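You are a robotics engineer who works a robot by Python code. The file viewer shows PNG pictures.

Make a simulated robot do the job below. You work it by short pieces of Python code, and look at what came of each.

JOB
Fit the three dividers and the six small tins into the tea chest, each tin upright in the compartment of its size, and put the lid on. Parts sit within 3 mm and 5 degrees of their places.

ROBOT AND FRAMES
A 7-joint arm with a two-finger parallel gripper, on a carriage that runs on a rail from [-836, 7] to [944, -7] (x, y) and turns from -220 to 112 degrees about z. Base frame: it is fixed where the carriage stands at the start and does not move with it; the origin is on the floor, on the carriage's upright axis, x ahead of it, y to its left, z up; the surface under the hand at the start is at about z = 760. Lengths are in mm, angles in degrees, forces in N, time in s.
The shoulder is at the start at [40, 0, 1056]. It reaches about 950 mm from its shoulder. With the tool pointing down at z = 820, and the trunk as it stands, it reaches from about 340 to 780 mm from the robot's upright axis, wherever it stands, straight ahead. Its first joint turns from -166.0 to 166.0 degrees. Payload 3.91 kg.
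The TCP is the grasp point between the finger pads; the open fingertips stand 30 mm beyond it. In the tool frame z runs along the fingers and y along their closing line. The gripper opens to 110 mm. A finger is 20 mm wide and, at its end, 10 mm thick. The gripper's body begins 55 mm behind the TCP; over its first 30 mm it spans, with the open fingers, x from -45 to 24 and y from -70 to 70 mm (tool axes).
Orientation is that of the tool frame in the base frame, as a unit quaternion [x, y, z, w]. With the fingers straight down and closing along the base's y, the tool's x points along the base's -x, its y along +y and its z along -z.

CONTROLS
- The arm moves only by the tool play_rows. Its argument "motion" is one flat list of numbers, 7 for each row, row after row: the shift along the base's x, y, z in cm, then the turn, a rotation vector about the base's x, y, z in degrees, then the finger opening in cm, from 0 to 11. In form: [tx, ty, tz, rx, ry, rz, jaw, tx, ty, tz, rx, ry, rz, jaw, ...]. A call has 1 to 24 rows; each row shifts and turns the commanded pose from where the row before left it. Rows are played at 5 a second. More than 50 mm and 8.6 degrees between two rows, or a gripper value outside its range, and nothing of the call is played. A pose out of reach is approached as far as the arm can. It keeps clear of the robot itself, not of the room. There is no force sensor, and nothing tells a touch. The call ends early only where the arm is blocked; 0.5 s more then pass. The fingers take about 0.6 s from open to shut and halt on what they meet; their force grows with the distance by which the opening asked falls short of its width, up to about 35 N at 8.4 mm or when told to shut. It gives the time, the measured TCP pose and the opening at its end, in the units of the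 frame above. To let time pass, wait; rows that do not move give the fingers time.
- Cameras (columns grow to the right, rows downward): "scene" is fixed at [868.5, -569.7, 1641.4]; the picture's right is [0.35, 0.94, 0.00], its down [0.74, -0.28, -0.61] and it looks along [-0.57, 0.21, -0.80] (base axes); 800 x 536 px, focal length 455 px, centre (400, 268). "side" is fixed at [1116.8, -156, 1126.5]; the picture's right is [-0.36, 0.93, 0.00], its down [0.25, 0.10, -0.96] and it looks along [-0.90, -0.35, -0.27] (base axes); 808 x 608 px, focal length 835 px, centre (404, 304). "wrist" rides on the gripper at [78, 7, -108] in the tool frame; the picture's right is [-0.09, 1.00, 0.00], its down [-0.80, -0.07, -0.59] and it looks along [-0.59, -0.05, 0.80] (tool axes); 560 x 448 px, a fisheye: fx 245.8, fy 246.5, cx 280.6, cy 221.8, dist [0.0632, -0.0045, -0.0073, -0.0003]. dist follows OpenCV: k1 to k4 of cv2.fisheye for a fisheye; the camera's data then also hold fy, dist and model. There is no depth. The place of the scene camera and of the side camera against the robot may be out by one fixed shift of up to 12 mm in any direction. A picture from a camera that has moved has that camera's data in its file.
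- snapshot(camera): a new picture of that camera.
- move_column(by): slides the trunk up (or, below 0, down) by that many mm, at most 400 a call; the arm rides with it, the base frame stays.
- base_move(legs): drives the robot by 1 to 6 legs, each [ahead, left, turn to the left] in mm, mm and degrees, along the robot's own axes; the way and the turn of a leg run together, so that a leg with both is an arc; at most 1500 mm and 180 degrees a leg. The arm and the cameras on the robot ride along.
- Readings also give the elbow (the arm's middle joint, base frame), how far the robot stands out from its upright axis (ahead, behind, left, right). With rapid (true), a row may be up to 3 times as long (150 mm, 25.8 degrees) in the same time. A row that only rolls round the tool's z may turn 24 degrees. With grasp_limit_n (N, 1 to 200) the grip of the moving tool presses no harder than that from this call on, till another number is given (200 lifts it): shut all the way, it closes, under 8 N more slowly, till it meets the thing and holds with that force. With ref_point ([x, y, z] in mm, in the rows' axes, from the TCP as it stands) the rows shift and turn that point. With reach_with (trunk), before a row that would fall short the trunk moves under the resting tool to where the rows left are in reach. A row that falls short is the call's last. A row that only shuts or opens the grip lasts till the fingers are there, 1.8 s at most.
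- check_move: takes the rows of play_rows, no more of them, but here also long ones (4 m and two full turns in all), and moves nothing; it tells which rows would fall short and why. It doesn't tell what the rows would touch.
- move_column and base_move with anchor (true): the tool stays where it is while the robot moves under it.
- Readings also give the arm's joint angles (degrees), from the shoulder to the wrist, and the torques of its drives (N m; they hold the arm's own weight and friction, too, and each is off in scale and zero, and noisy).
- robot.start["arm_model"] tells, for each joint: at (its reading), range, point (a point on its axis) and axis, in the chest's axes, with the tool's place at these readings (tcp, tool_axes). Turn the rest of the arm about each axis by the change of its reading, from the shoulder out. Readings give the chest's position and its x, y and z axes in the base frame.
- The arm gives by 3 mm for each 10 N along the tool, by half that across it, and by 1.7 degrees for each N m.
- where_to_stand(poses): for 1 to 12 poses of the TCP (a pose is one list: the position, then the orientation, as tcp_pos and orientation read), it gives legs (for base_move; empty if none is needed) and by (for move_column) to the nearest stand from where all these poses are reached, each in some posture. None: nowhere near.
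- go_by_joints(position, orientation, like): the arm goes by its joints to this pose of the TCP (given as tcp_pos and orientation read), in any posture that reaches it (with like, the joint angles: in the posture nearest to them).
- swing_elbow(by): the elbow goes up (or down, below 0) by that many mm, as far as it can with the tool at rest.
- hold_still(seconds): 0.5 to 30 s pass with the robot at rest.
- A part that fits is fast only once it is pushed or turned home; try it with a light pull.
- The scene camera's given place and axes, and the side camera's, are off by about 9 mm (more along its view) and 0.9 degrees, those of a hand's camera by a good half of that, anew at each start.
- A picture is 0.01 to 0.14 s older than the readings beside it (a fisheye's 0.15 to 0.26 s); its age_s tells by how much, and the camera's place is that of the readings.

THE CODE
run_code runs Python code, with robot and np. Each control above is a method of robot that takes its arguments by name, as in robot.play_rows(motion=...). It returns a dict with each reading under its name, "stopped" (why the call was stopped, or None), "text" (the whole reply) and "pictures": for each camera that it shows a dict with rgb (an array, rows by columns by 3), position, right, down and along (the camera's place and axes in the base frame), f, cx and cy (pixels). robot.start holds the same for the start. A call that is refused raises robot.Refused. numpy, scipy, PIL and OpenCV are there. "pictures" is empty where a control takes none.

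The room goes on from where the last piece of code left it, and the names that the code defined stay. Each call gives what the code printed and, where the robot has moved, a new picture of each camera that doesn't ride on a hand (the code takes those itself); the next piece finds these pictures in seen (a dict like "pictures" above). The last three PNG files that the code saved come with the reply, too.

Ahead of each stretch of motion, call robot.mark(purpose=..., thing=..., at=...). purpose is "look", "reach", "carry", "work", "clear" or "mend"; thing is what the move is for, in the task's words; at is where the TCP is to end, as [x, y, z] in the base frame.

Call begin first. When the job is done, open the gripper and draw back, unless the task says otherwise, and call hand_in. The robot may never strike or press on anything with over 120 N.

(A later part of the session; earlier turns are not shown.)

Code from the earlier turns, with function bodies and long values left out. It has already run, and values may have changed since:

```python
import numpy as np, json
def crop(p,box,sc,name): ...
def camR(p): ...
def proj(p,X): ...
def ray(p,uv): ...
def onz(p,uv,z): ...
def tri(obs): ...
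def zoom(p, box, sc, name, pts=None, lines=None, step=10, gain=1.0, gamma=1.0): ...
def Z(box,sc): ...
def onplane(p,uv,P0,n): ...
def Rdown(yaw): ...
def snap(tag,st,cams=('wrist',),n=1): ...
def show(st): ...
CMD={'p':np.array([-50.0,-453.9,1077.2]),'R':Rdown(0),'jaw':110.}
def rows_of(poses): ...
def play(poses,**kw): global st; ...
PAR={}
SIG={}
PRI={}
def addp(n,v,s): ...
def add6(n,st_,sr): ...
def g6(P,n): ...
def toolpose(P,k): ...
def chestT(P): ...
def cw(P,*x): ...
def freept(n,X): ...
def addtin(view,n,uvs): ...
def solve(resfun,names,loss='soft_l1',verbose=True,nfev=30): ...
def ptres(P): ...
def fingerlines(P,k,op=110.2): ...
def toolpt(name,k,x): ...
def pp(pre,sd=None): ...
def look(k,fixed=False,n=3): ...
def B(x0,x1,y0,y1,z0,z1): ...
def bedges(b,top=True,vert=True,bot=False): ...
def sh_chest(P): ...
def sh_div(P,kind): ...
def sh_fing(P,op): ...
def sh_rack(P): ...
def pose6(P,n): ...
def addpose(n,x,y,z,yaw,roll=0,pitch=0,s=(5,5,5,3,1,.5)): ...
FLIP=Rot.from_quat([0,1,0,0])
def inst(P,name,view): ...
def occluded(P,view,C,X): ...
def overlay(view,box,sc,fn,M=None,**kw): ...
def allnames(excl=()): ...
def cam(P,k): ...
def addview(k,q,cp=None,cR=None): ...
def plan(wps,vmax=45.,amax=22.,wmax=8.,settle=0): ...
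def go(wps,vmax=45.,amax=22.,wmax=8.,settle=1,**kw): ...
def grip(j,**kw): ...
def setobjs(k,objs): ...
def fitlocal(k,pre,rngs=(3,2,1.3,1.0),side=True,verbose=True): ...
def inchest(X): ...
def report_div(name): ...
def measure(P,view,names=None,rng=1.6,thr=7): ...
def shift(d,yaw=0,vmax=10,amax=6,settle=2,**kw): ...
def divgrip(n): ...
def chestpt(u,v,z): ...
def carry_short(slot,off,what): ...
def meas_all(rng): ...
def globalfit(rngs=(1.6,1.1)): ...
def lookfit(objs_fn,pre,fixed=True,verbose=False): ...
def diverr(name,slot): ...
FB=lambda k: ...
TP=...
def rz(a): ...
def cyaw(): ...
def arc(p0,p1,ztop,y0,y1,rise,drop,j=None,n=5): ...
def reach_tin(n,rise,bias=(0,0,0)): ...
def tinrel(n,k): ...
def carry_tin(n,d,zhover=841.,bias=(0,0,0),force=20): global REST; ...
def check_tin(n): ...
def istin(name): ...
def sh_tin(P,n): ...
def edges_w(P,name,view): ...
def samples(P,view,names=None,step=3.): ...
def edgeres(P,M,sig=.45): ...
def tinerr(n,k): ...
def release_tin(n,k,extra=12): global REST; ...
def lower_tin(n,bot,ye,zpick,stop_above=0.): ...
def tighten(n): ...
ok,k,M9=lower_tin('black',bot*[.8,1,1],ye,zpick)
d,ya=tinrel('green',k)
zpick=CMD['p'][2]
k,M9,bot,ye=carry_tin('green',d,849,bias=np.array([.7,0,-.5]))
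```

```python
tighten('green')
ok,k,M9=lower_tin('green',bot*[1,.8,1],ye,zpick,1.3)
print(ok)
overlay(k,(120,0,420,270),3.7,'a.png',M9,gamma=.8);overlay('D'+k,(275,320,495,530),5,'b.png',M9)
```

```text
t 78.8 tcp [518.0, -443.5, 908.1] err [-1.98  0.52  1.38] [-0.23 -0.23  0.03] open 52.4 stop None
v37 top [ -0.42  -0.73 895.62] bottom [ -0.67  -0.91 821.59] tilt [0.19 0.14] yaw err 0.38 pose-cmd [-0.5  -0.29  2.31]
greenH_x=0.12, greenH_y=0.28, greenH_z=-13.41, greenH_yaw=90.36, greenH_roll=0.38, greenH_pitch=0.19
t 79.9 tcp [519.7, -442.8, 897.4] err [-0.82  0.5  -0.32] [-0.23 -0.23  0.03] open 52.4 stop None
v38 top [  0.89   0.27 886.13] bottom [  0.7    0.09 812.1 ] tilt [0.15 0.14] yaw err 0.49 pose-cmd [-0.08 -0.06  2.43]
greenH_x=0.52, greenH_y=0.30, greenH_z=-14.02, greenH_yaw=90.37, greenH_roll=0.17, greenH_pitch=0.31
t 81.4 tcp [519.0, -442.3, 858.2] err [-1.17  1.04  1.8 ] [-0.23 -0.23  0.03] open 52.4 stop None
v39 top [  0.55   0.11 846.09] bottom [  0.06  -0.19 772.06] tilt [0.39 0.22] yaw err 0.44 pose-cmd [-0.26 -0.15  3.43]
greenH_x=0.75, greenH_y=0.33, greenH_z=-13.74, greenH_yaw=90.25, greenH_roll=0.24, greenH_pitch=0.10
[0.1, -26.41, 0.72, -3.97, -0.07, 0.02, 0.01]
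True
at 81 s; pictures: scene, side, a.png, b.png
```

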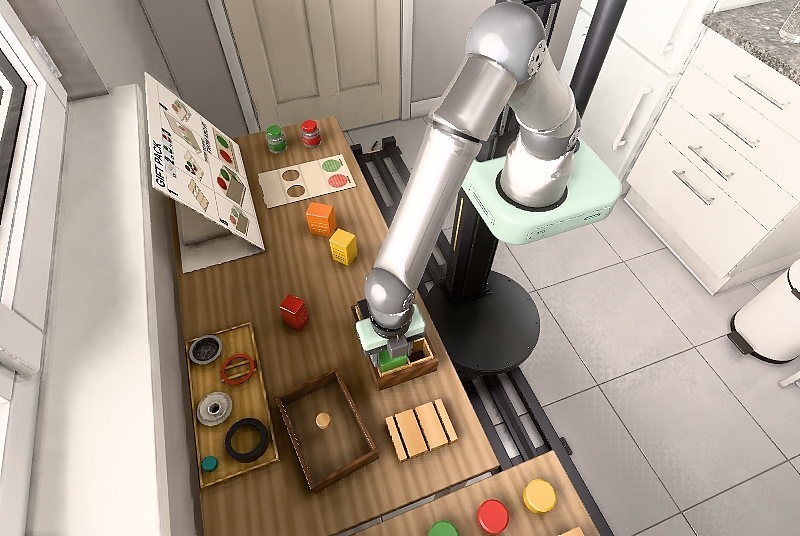

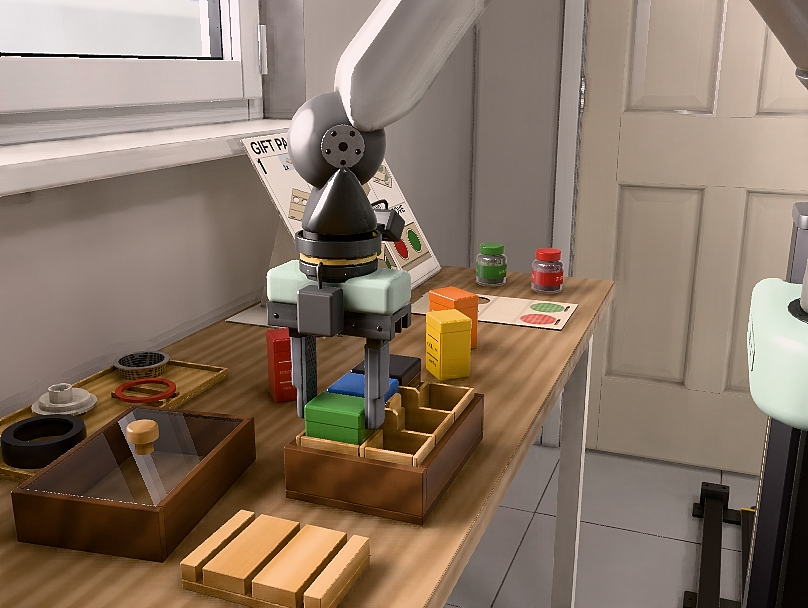

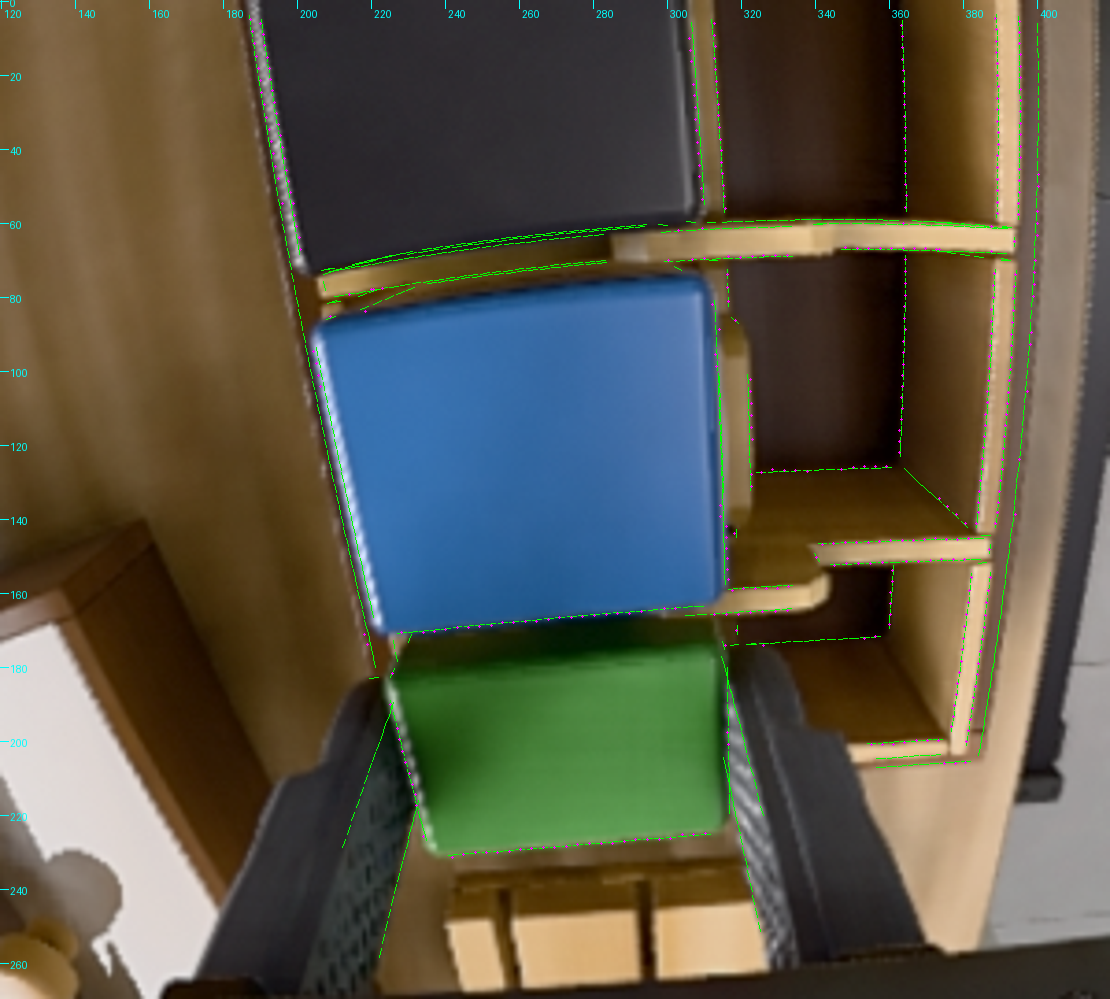

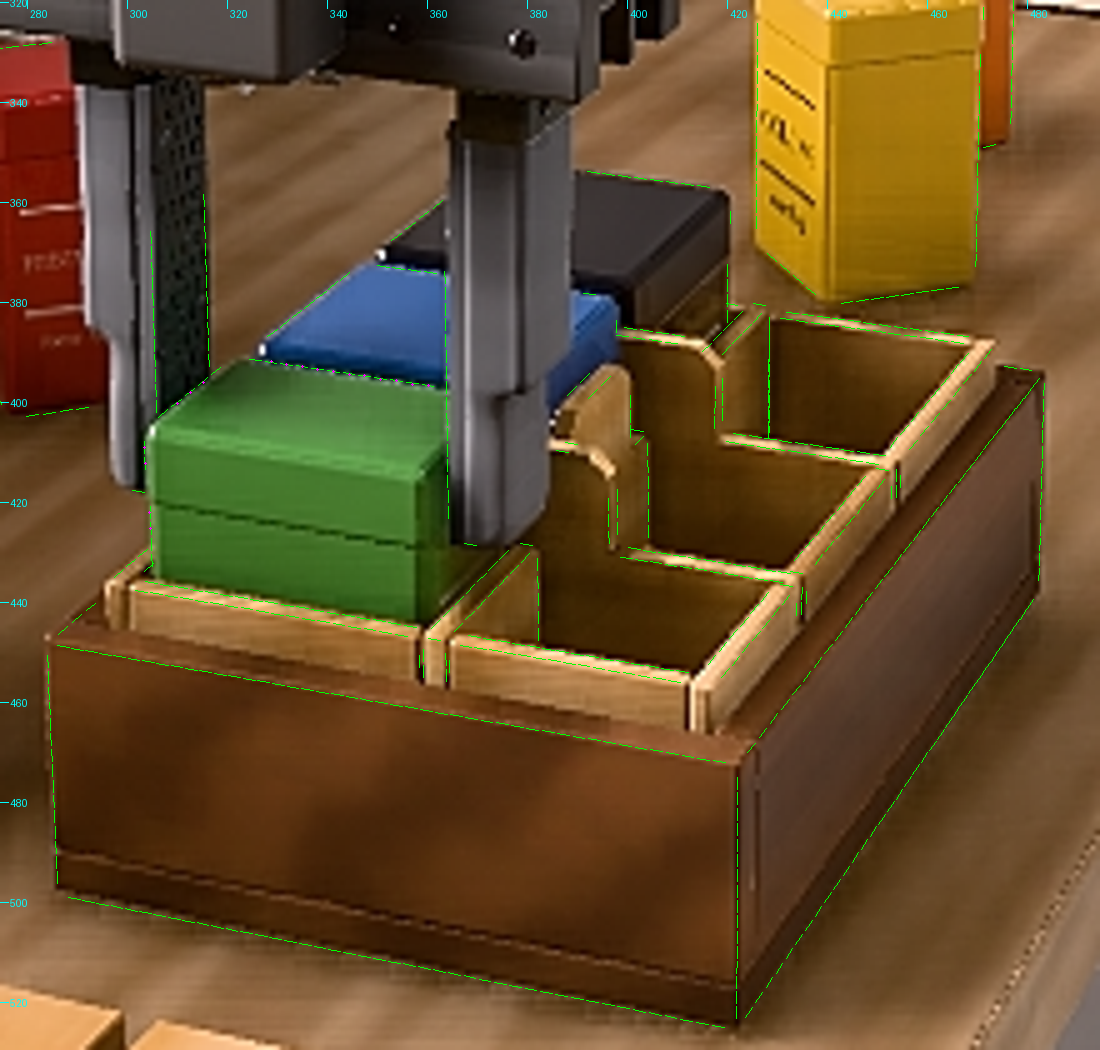

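```python
release_tin('green',k); PAR['greenP_z']=PRI['greenP_z']=845.2
TP['orange']=('far','narrow',0,-90,57,-5,18);TP['red']=('near','narrow',-180,-90,35,-5,18)
k,M9=reach_tin('orange',32,bias=np.array([1,0,-1.])); d,ya=tinrel('orange',k); zpick=CMD['p'][2]
overlay(k,(120,60,420,270),3.7,'a.png',M9,gamma=.8)
```

```text
t 82.0 tcp [519.0, -442.3, 858.3] err [-1.17  1.04  1.9 ] [-0.23 -0.23  0.03] open 64.1 stop None
t 85.7 tcp [98.0, -469.0, 848.2] err [-1.4   1.33  2.05] [-0.18 -0.18 -0.46] open 73.2 stop None
[104.8, 38.2, -5.5, 108.3, 6.3, 33.6, -79.6]
tin in hand frame [  4.2   0.2 -12.8] [-0.06  0.43 -0.08] pose-cmd [-0.54 -0.58  1.76]
at 86 s; pictures: scene, side, a.png
```

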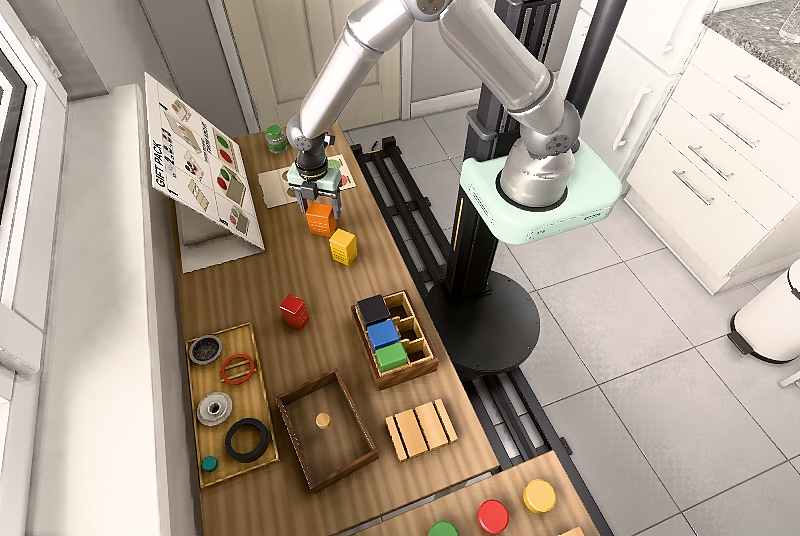

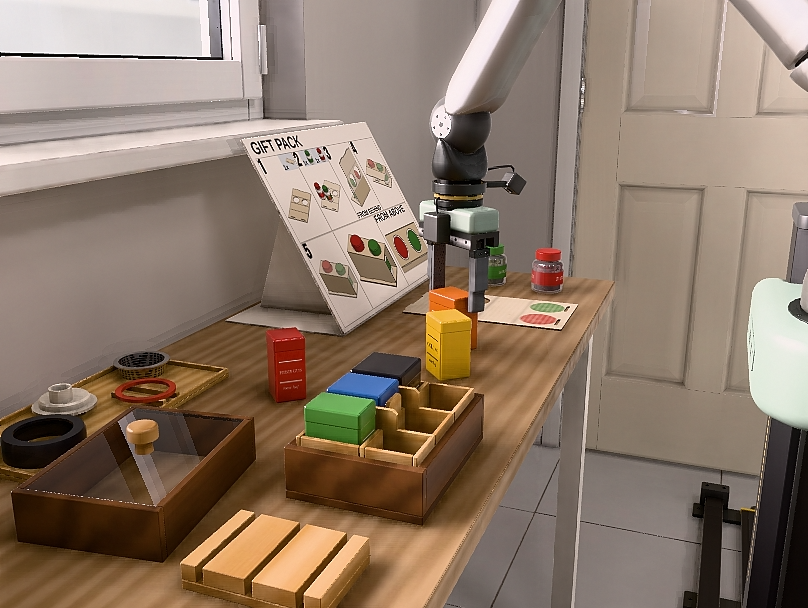

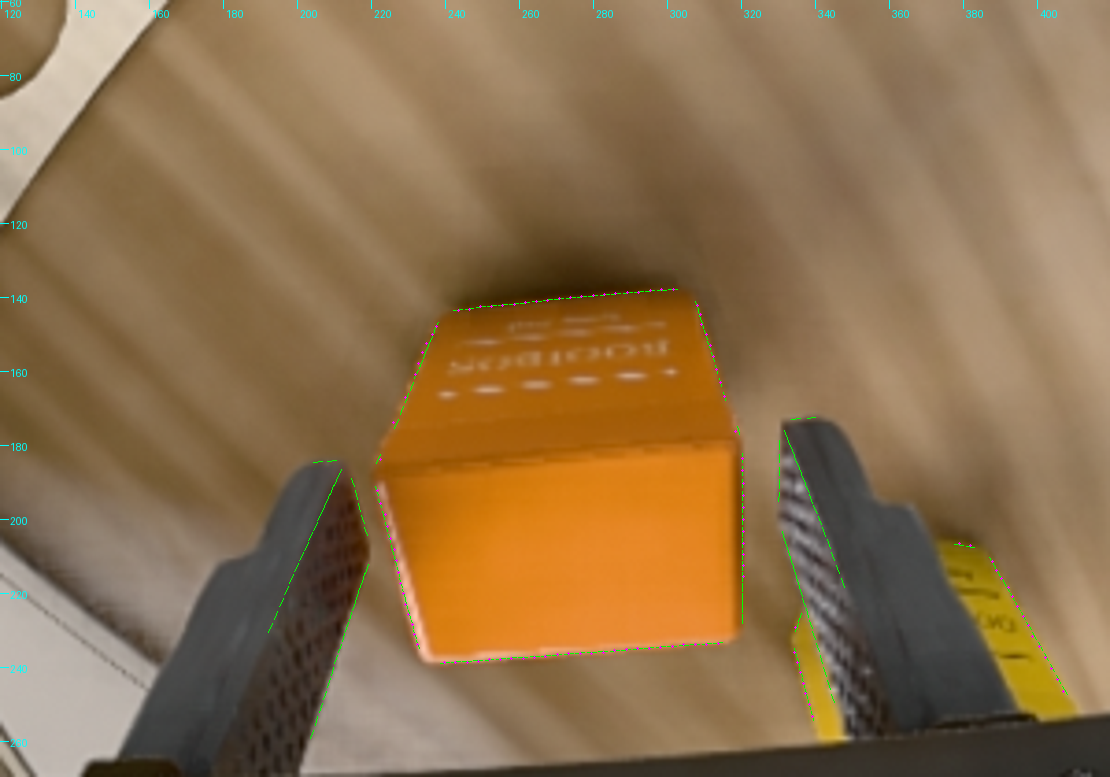

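```python
k,M9,bot,ye=carry_tin('orange',d,849,bias=np.array([.5,0,-1]))
overlay(k,(140,60,420,270),4,'a.png',M9,gamma=.8);overlay('D'+k,(315,270,515,470),5,'b.png',M9)
```

```text
t 86.9 tcp [98.1, -469.1, 848.2] err [-1.3   1.23  2.05] [-0.18 -0.18 -0.46] open 57.4 stop None
t 90.2 tcp [414.6, -384.3, 936.5] err [-0.69  1.11  0.67] [-0.   -0.16 -0.13] open 57.4 stop None
v41 top [  1.25   0.66 923.05] bottom [  1.48   0.74 849.02] tilt [0.18 0.06] yaw err -0.06 pose-cmd [0.54 0.52 0.03]
orangeH_x=3.96, orangeH_y=0.20, orangeH_z=-12.84, orangeH_yaw=-0.08, orangeH_roll=0.08, orangeH_pitch=0.52
at 90 s; pictures: scene, side, a.png, b.png
```

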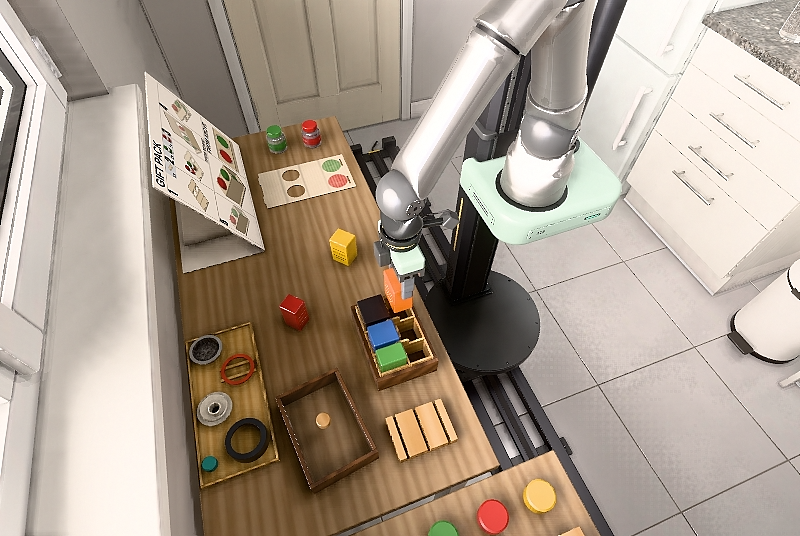

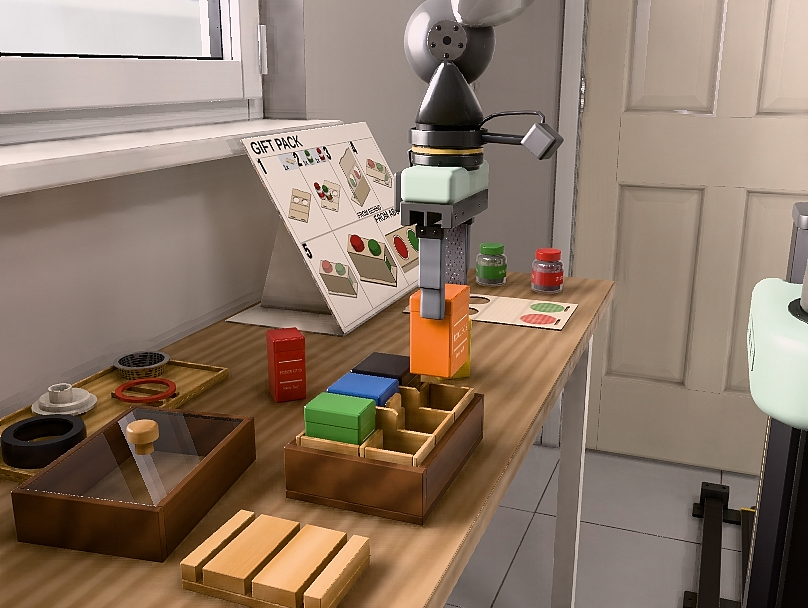

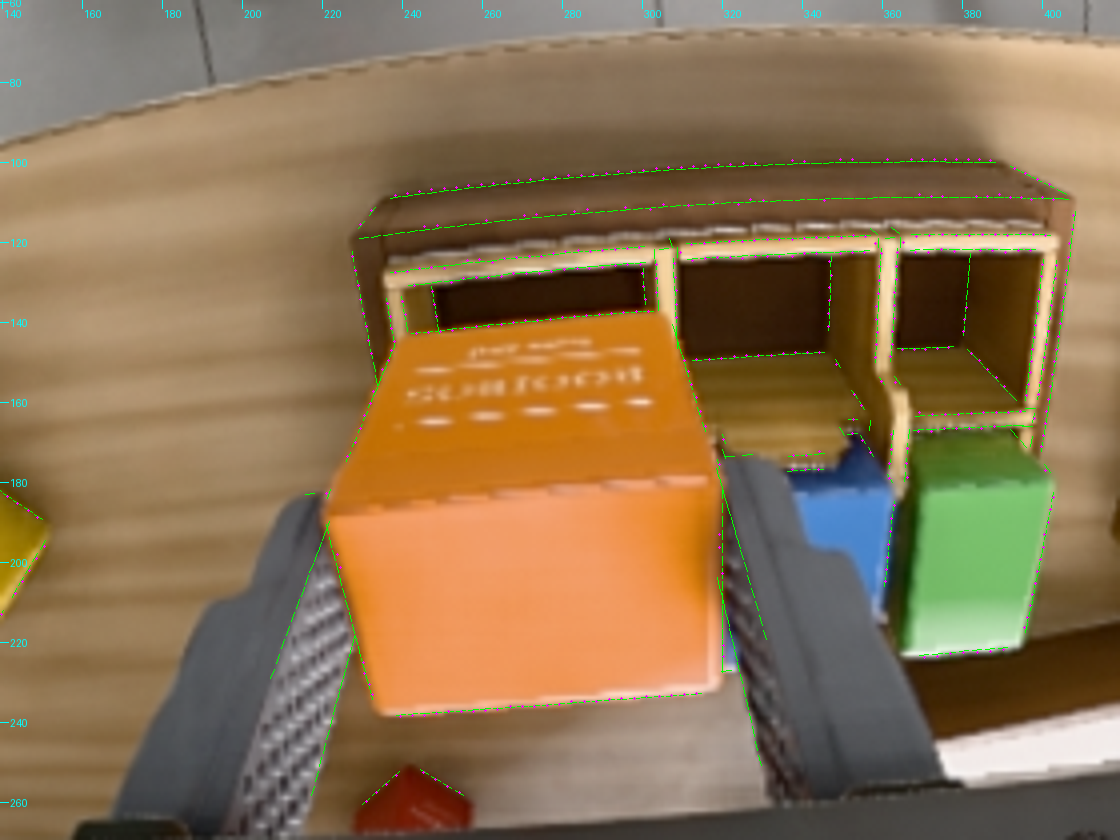

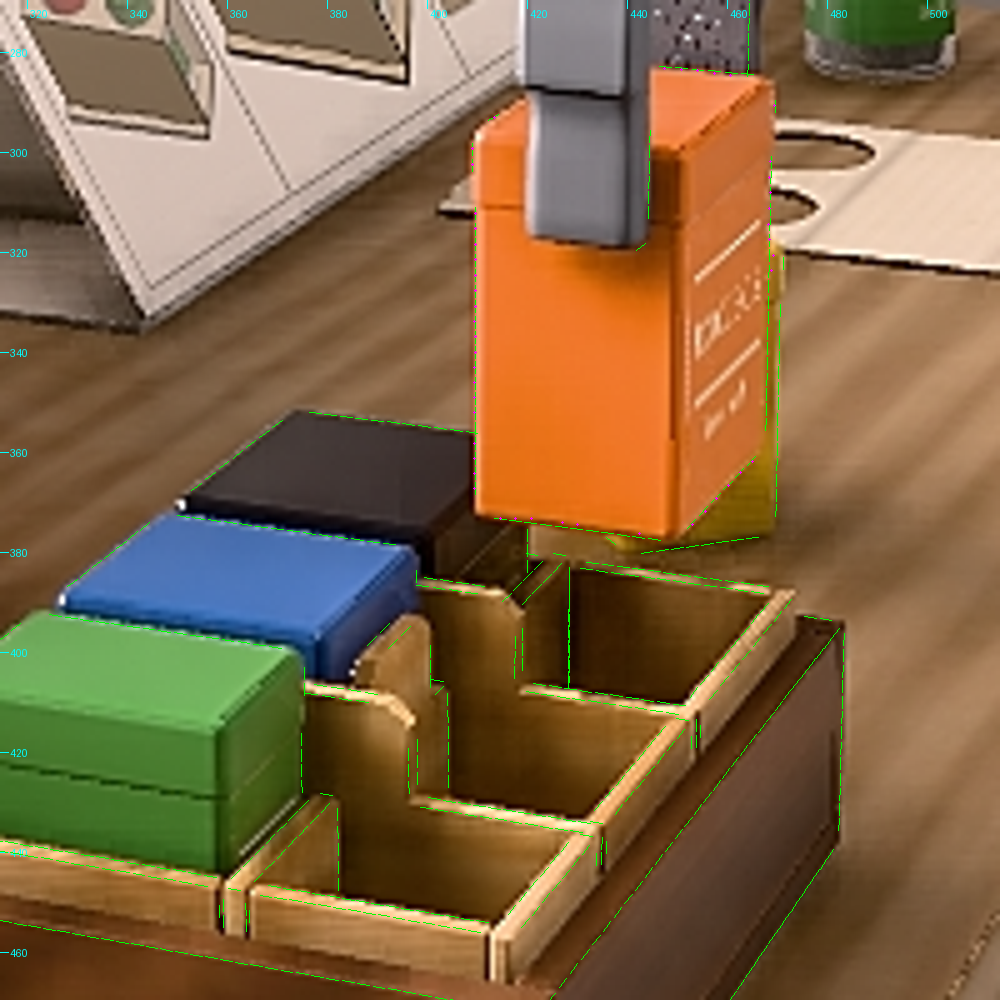

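```python
tighten('orange')
ok,k,M9=lower_tin('orange',bot*[1,.5,1],ye,zpick,1.8)
print(ok)
overlay(k,(120,60,450,270),3.4,'a.png',M9,gamma=.8);overlay('D'+k,(275,320,495,530),5,'b.png',M9)
```

```text
t 91.9 tcp [412.4, -386.6, 908.3] err [-1.41 -0.83  0.49] [-0.   -0.16 -0.01] open 57.4 stop None
v42 top [ -0.58  -0.06 895.72] bottom [ -0.47   0.18 821.69] tilt [0.09 0.19] yaw err 0.21 pose-cmd [0.14 0.41 0.87]
orangeH_x=4.21, orangeH_y=0.24, orangeH_z=-12.99, orangeH_yaw=0.07, orangeH_roll=0.00, orangeH_pitch=0.66
t 93.0 tcp [413.3, -386.6, 900.3] err [-0.88 -0.68  1.49] [-0.   -0.16 -0.01] open 57.4 stop None
v43 top [ -0.31  -0.63 887.24] bottom [ -0.24  -0.68 813.21] tilt [ 0.06 -0.03] yaw err 0.33 pose-cmd [-0.03  0.03  1.62]
orangeH_x=4.20, orangeH_y=0.30, orangeH_z=-13.23, orangeH_yaw=0.18, orangeH_roll=-0.01, orangeH_pitch=0.59
t 94.5 tcp [413.6, -386.3, 857.9] err [-0.7  -0.72  1.5 ] [-0.08 -0.08 -0.01] open 57.4 stop None
v44 top [  0.09  -0.26 845.27] bottom [  0.31  -0.47 771.24] tilt [ 0.17 -0.16] yaw err 0.16 pose-cmd [0.22 0.04 1.87]
orangeH_x=4.17, orangeH_y=0.34, orangeH_z=-13.05, orangeH_yaw=0.02, orangeH_roll=0.09, orangeH_pitch=0.51
[0.55, -20.08, -1.05, -2.89, 0.04, -0.23, -0.07]
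True
at 95 s; pictures: scene, side, a.png, b.png
```

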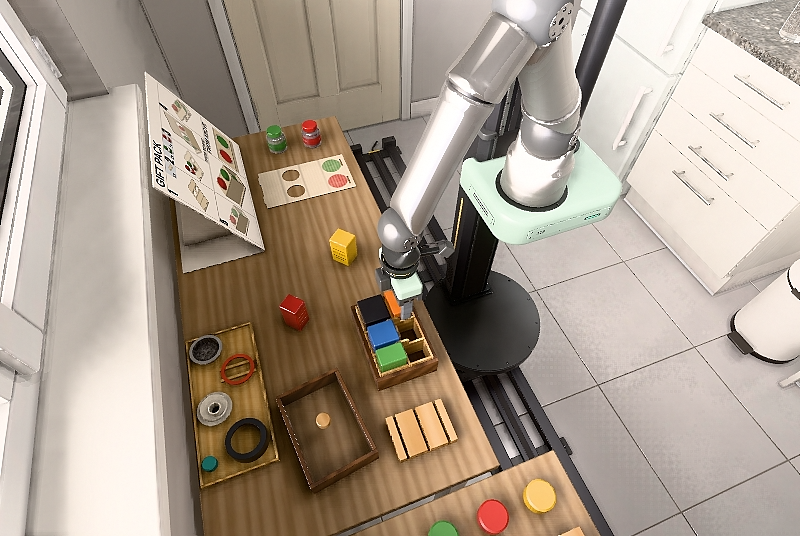

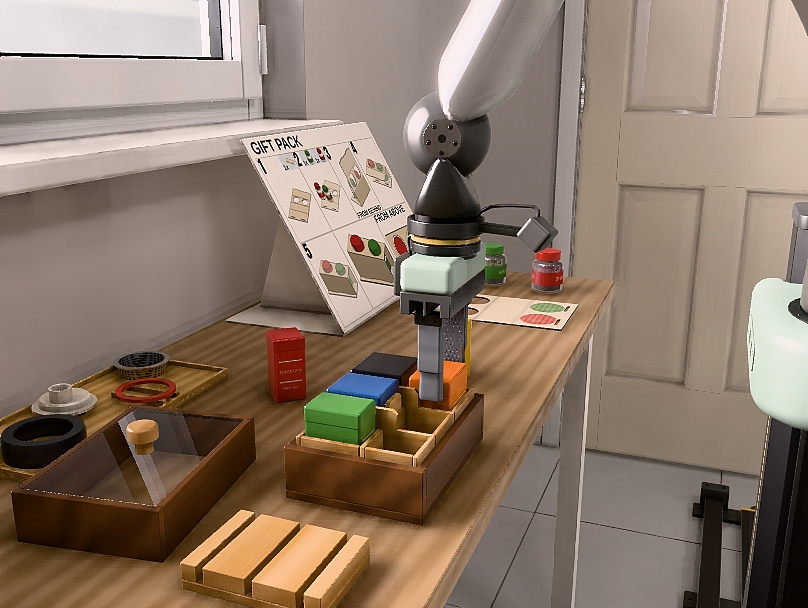

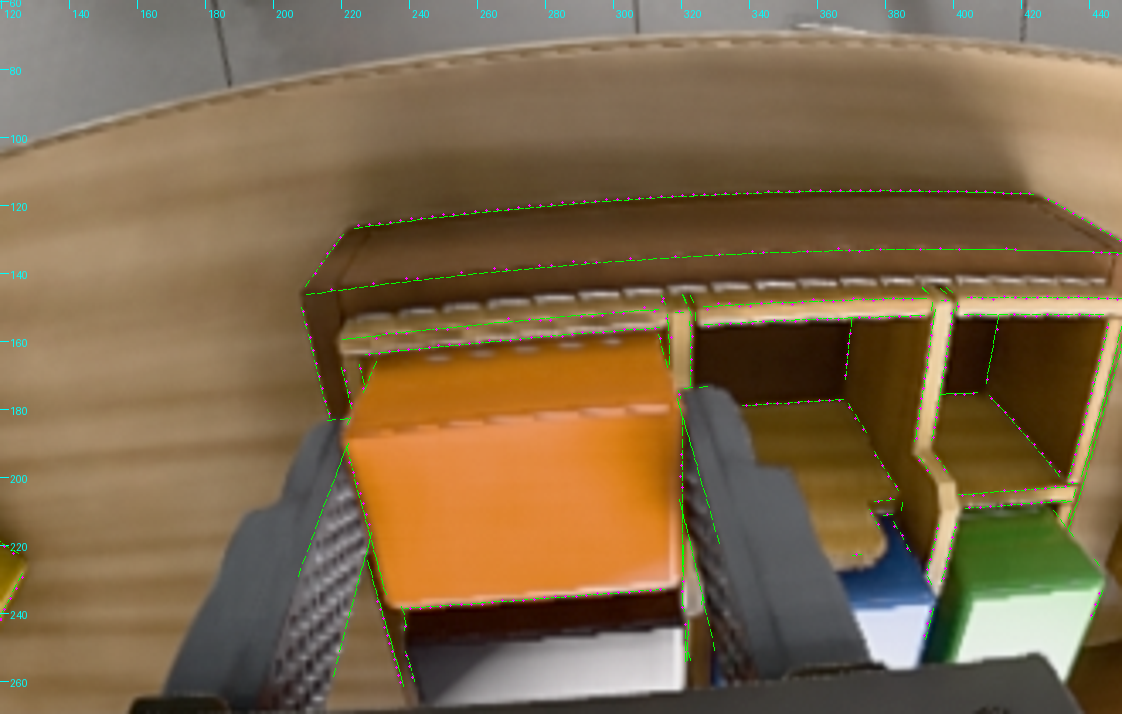

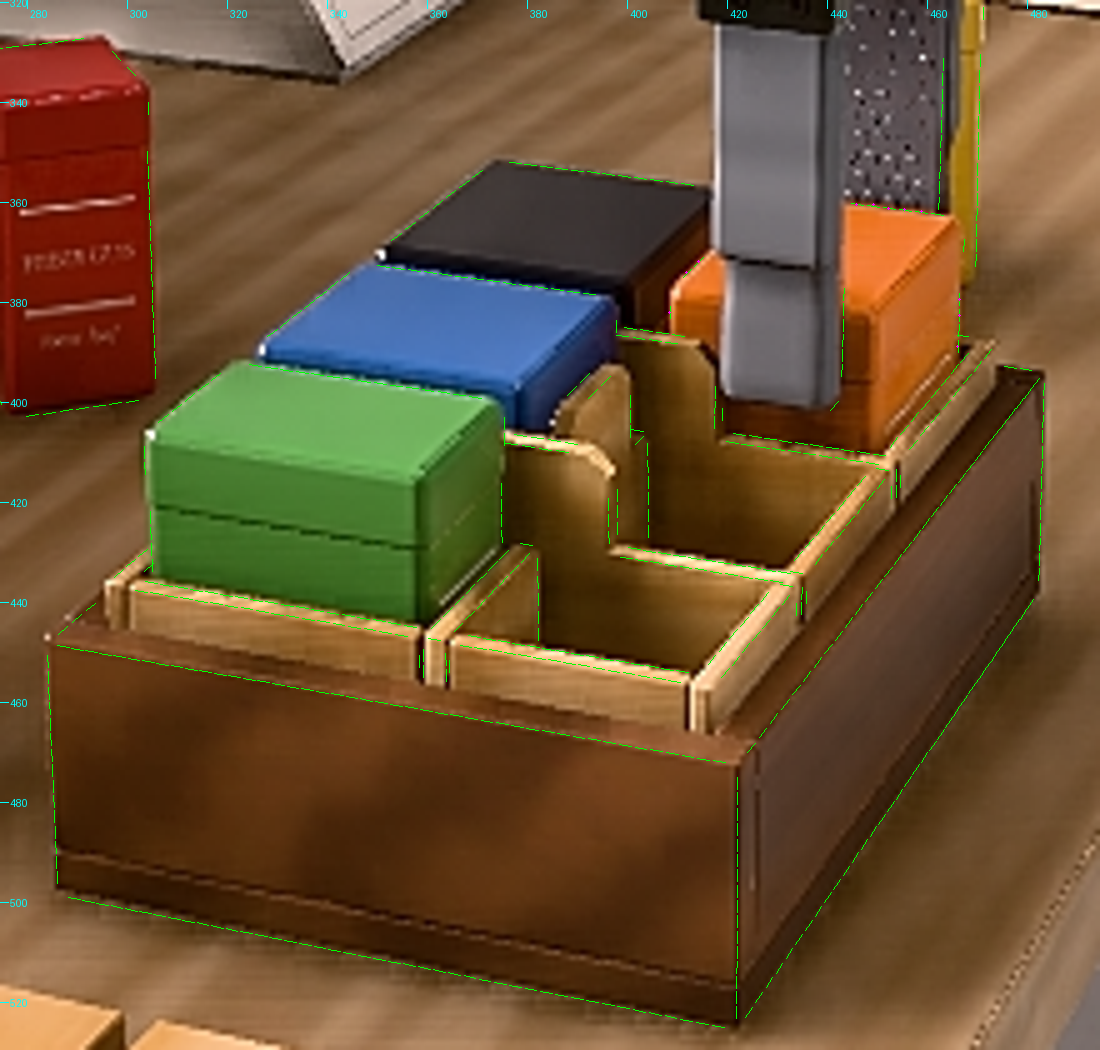

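```python
release_tin('orange',k); PAR['orangeP_z']=PRI['orangeP_z']=845.2
k,M9=reach_tin('red',32,bias=np.array([.8,0,-1.])); d,ya=tinrel('red',k); zpick=CMD['p'][2]
overlay(k,(120,60,420,270),3.7,'a.png',M9,gamma=.8)
```

```text
t 95.1 tcp [412.9, -385.4, 856.3] err [-1.4   0.18 -0.1 ] [-0.08 -0.08 -0.01] open 69.2 stop None
t 97.7 tcp [342.3, -592.6, 847.2] err [-0.33 -0.77  1.05] [ 0.21  0.08 -0.44] open 51.2 stop None
[67.8, 51.3, -22.1, 84.9, 23.1, 48.5, 40.2]
tin in hand frame [  5.48  -1.78 -15.21] [  0.38  -0.39 179.78] pose-cmd [ 0.75 -0.83  4.19]
at 98 s; pictures: scene, side, a.png
```

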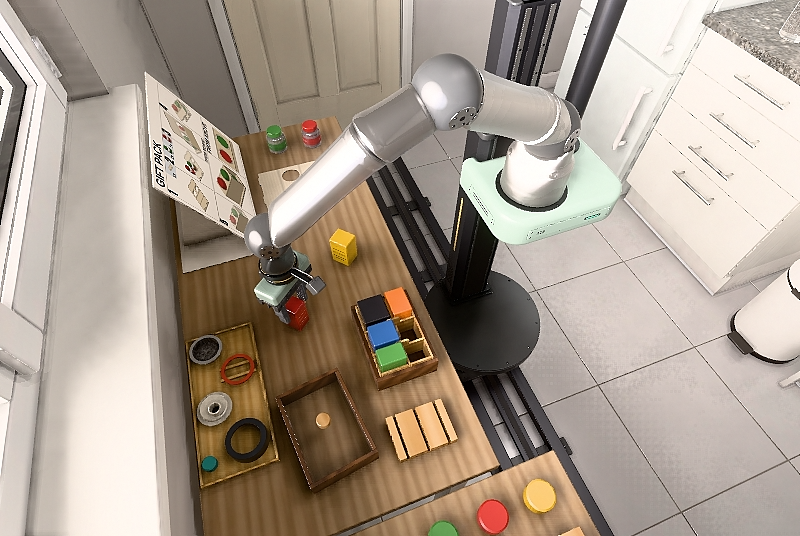

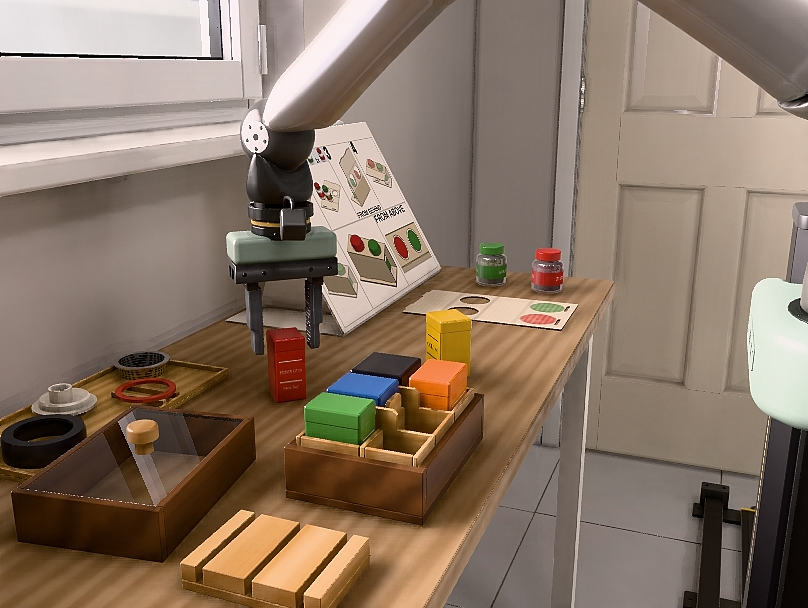

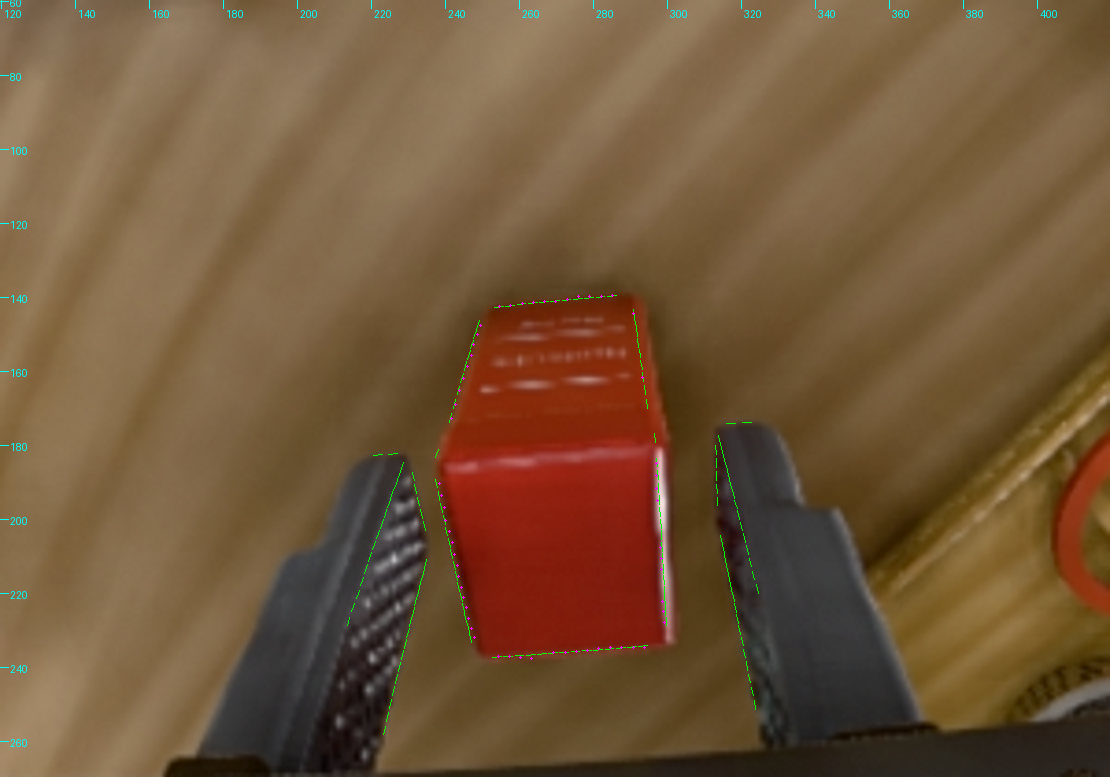

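```python
PAR['red_w']=35.5;PAR['red_l']=40.6
tp,tR=toolpose(PAR,k);H=tR*FLIP; dd=H.apply([0,-1.2,0])
PAR[k+'_tx']+=dd[0];PAR[k+'_ty']+=dd[1];PAR[k+'_tz']=0.5;SIG[k+'_tz']=.4;PRI[k+'_tz']=.5
M9=fitlocal(k,[],rngs=(1.6,1.1));d,ya=tinrel('red',k)
overlay(k,(200,120,340,260),5,'c.png',M9,gamma=.8)
d=np.array([np.clip(d[0],3.5,6),0,np.clip(d[2],-13.5,-12.3)])
k,M9,bot,ye=carry_tin('red',d,849,bias=np.array([0,-.2,-1]))
overlay(k,(120,60,400,270),4,'a.png',M9,gamma=.8);overlay('D'+k,(305,290,495,490),5,'b.png',M9)
```

```text
v45 178 rms 0.386
v45_tx=0.38±0.13, v45_rx=-0.49±0.08, v45_ty=0.50±0.13, v45_ry=0.18±0.07, v45_tz=1.60±0.20, v45_rz=0.50±0.04
tin in hand frame [  5.22  -1.19 -13.78] [  0.14  -0.51 179.83] pose-cmd [ 0.23 -0.61  2.73]
t 98.9 tcp [342.7, -591.0, 847.8] err [0.07 0.83 1.65] [ 0.11  0.04 -0.44] open 35.1 stop None
t 102.0 tcp [518.3, -384.2, 937.6] err [-2.11  1.02  1.07] [-0.08  0.24 -0.29] open 35.1 stop None
v46 top [ -0.25   0.5  924.32] bottom [ -0.48   0.2  850.29] tilt [0.18 0.23] yaw err -0.16 pose-cmd [-0.3   0.54  0.3 ]
redH_x=4.96, redH_y=0.12, redH_z=-12.54, redH_yaw=179.99, redH_roll=-0.01, redH_pitch=-0.19
at 102 s; pictures: scene, side, c.png, a.png, b.png
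```

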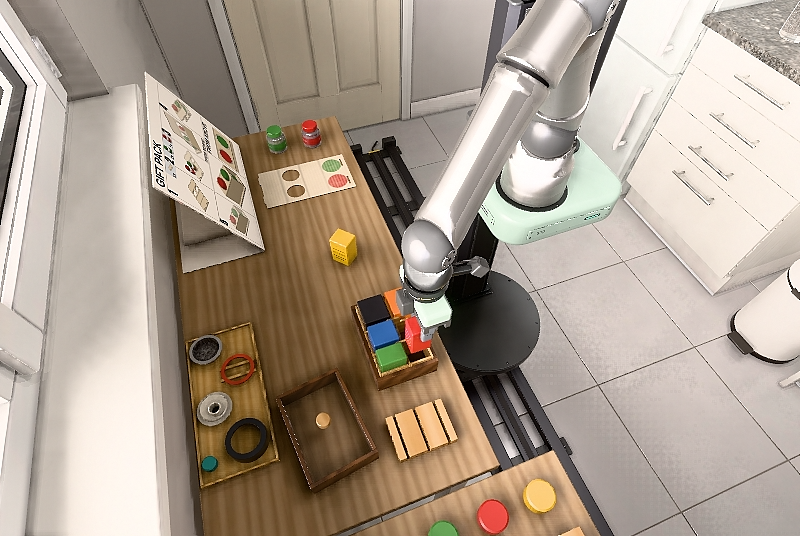

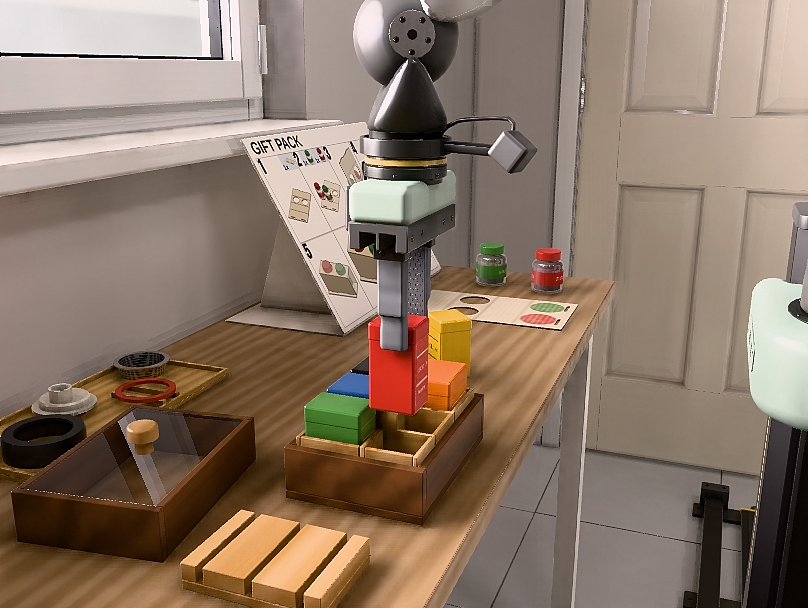

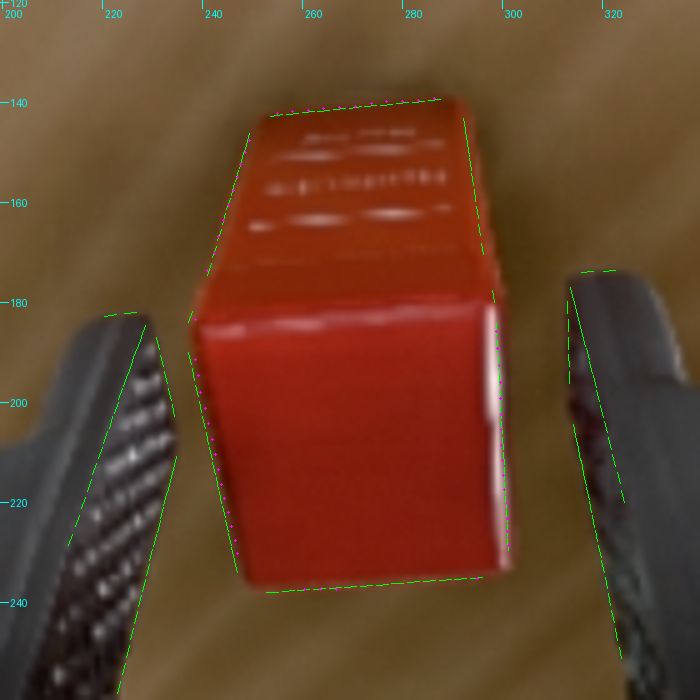

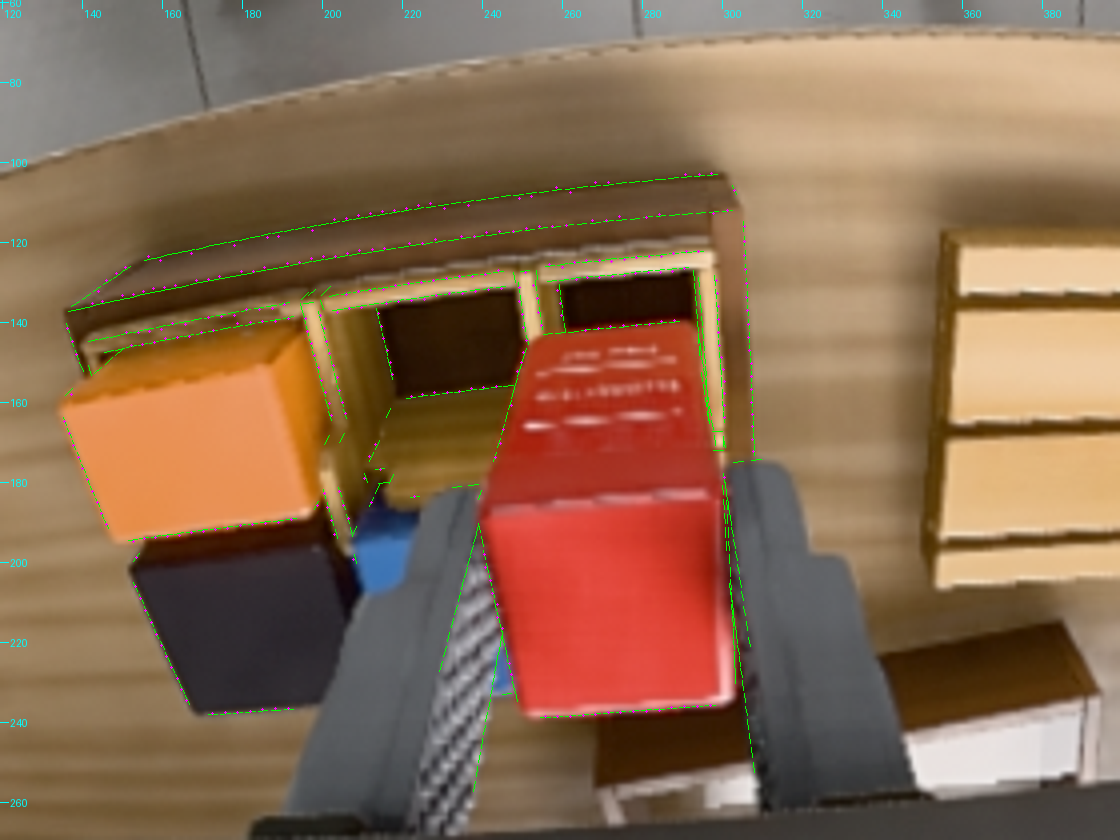

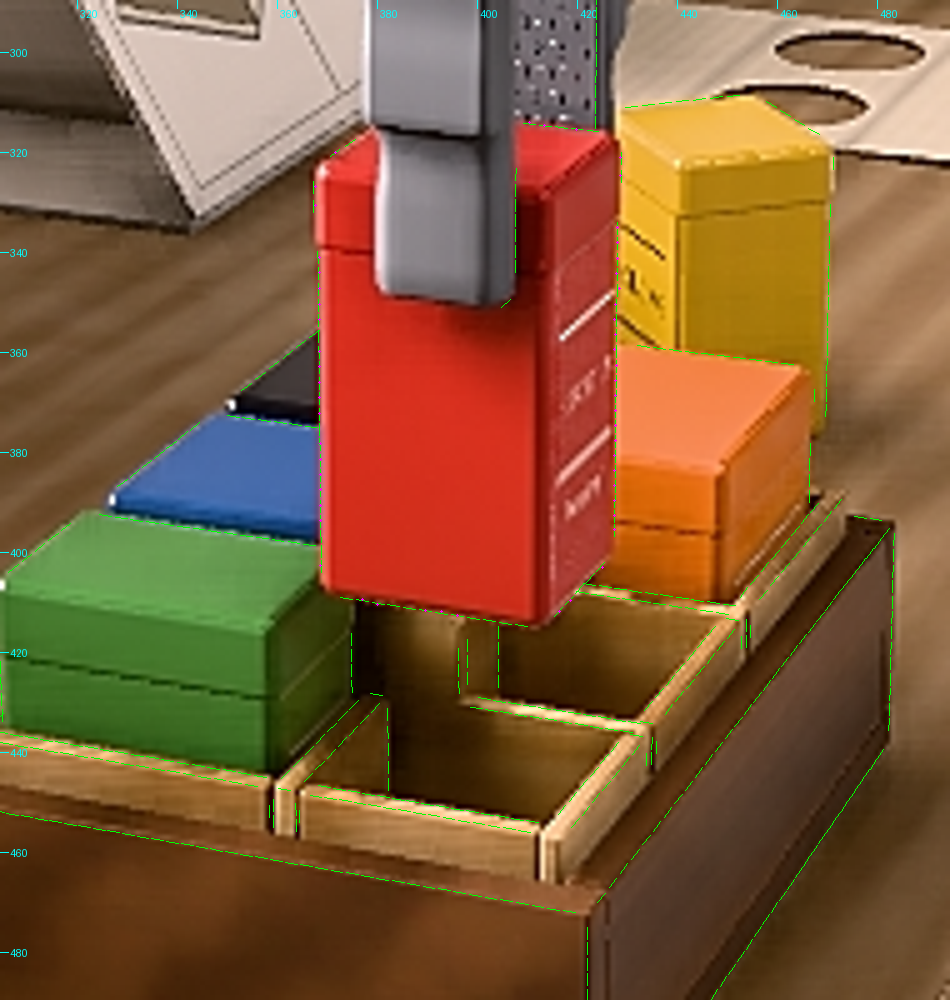

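```python
tighten('red')
ok,k,M9=lower_tin('red',bot*[1,0,1],ye,zpick,2.0)
print(ok)
overlay(k,(100,60,420,270),3.4,'a.png',M9,gamma=.8);overlay('D'+k,(275,320,495,530),5,'b.png',M9)
```

```text
t 103.7 tcp [519.7, -385.0, 908.0] err [-1.19  0.22  0.76] [-0.08  0.24 -0.56] open 35.1 stop None
v47 top [  0.29  -0.3  895.53] bottom [ -0.04  -0.63 821.5 ] tilt [0.26 0.26] yaw err -0.13 pose-cmd [-0.32 -0.44  0.49]
redH_x=4.79, redH_y=0.20, redH_z=-12.23, redH_yaw=180.05, redH_roll=0.04, redH_pitch=-0.14
t 104.8 tcp [520.2, -385.1, 900.4] err [-0.73 -0.38  2.16] [-0.08  0.24 -0.56] open 35.1 stop None
v48 top [  0.48  -0.04 887.15] bottom [  0.14  -0.32 813.12] tilt [0.27 0.22] yaw err -0.12 pose-cmd [-0.15 -0.62  1.25]
redH_x=4.85, redH_y=0.18, redH_z=-12.38, redH_yaw=180.12, redH_roll=0.06, redH_pitch=-0.22
t 106.3 tcp [517.8, -383.1, 857.4] err [-3.07  1.46  0.8 ] [-0.08  0.24 -0.56] open 35.1 stop None
v49 top [ -0.48   0.57 845.49] bottom [ -0.73   0.16 771.47] tilt [0.19 0.32] yaw err -0.31 pose-cmd [-1.1  -0.19  1.14]
redH_x=4.81, redH_y=0.24, redH_z=-12.29, redH_yaw=179.92, redH_roll=-0.02, redH_pitch=-0.21
[-0.03, -23.51, -1.33, -3.74, -0.07, 0.06, 0.06]
True
at 106 s; pictures: scene, side, a.png, b.png
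```

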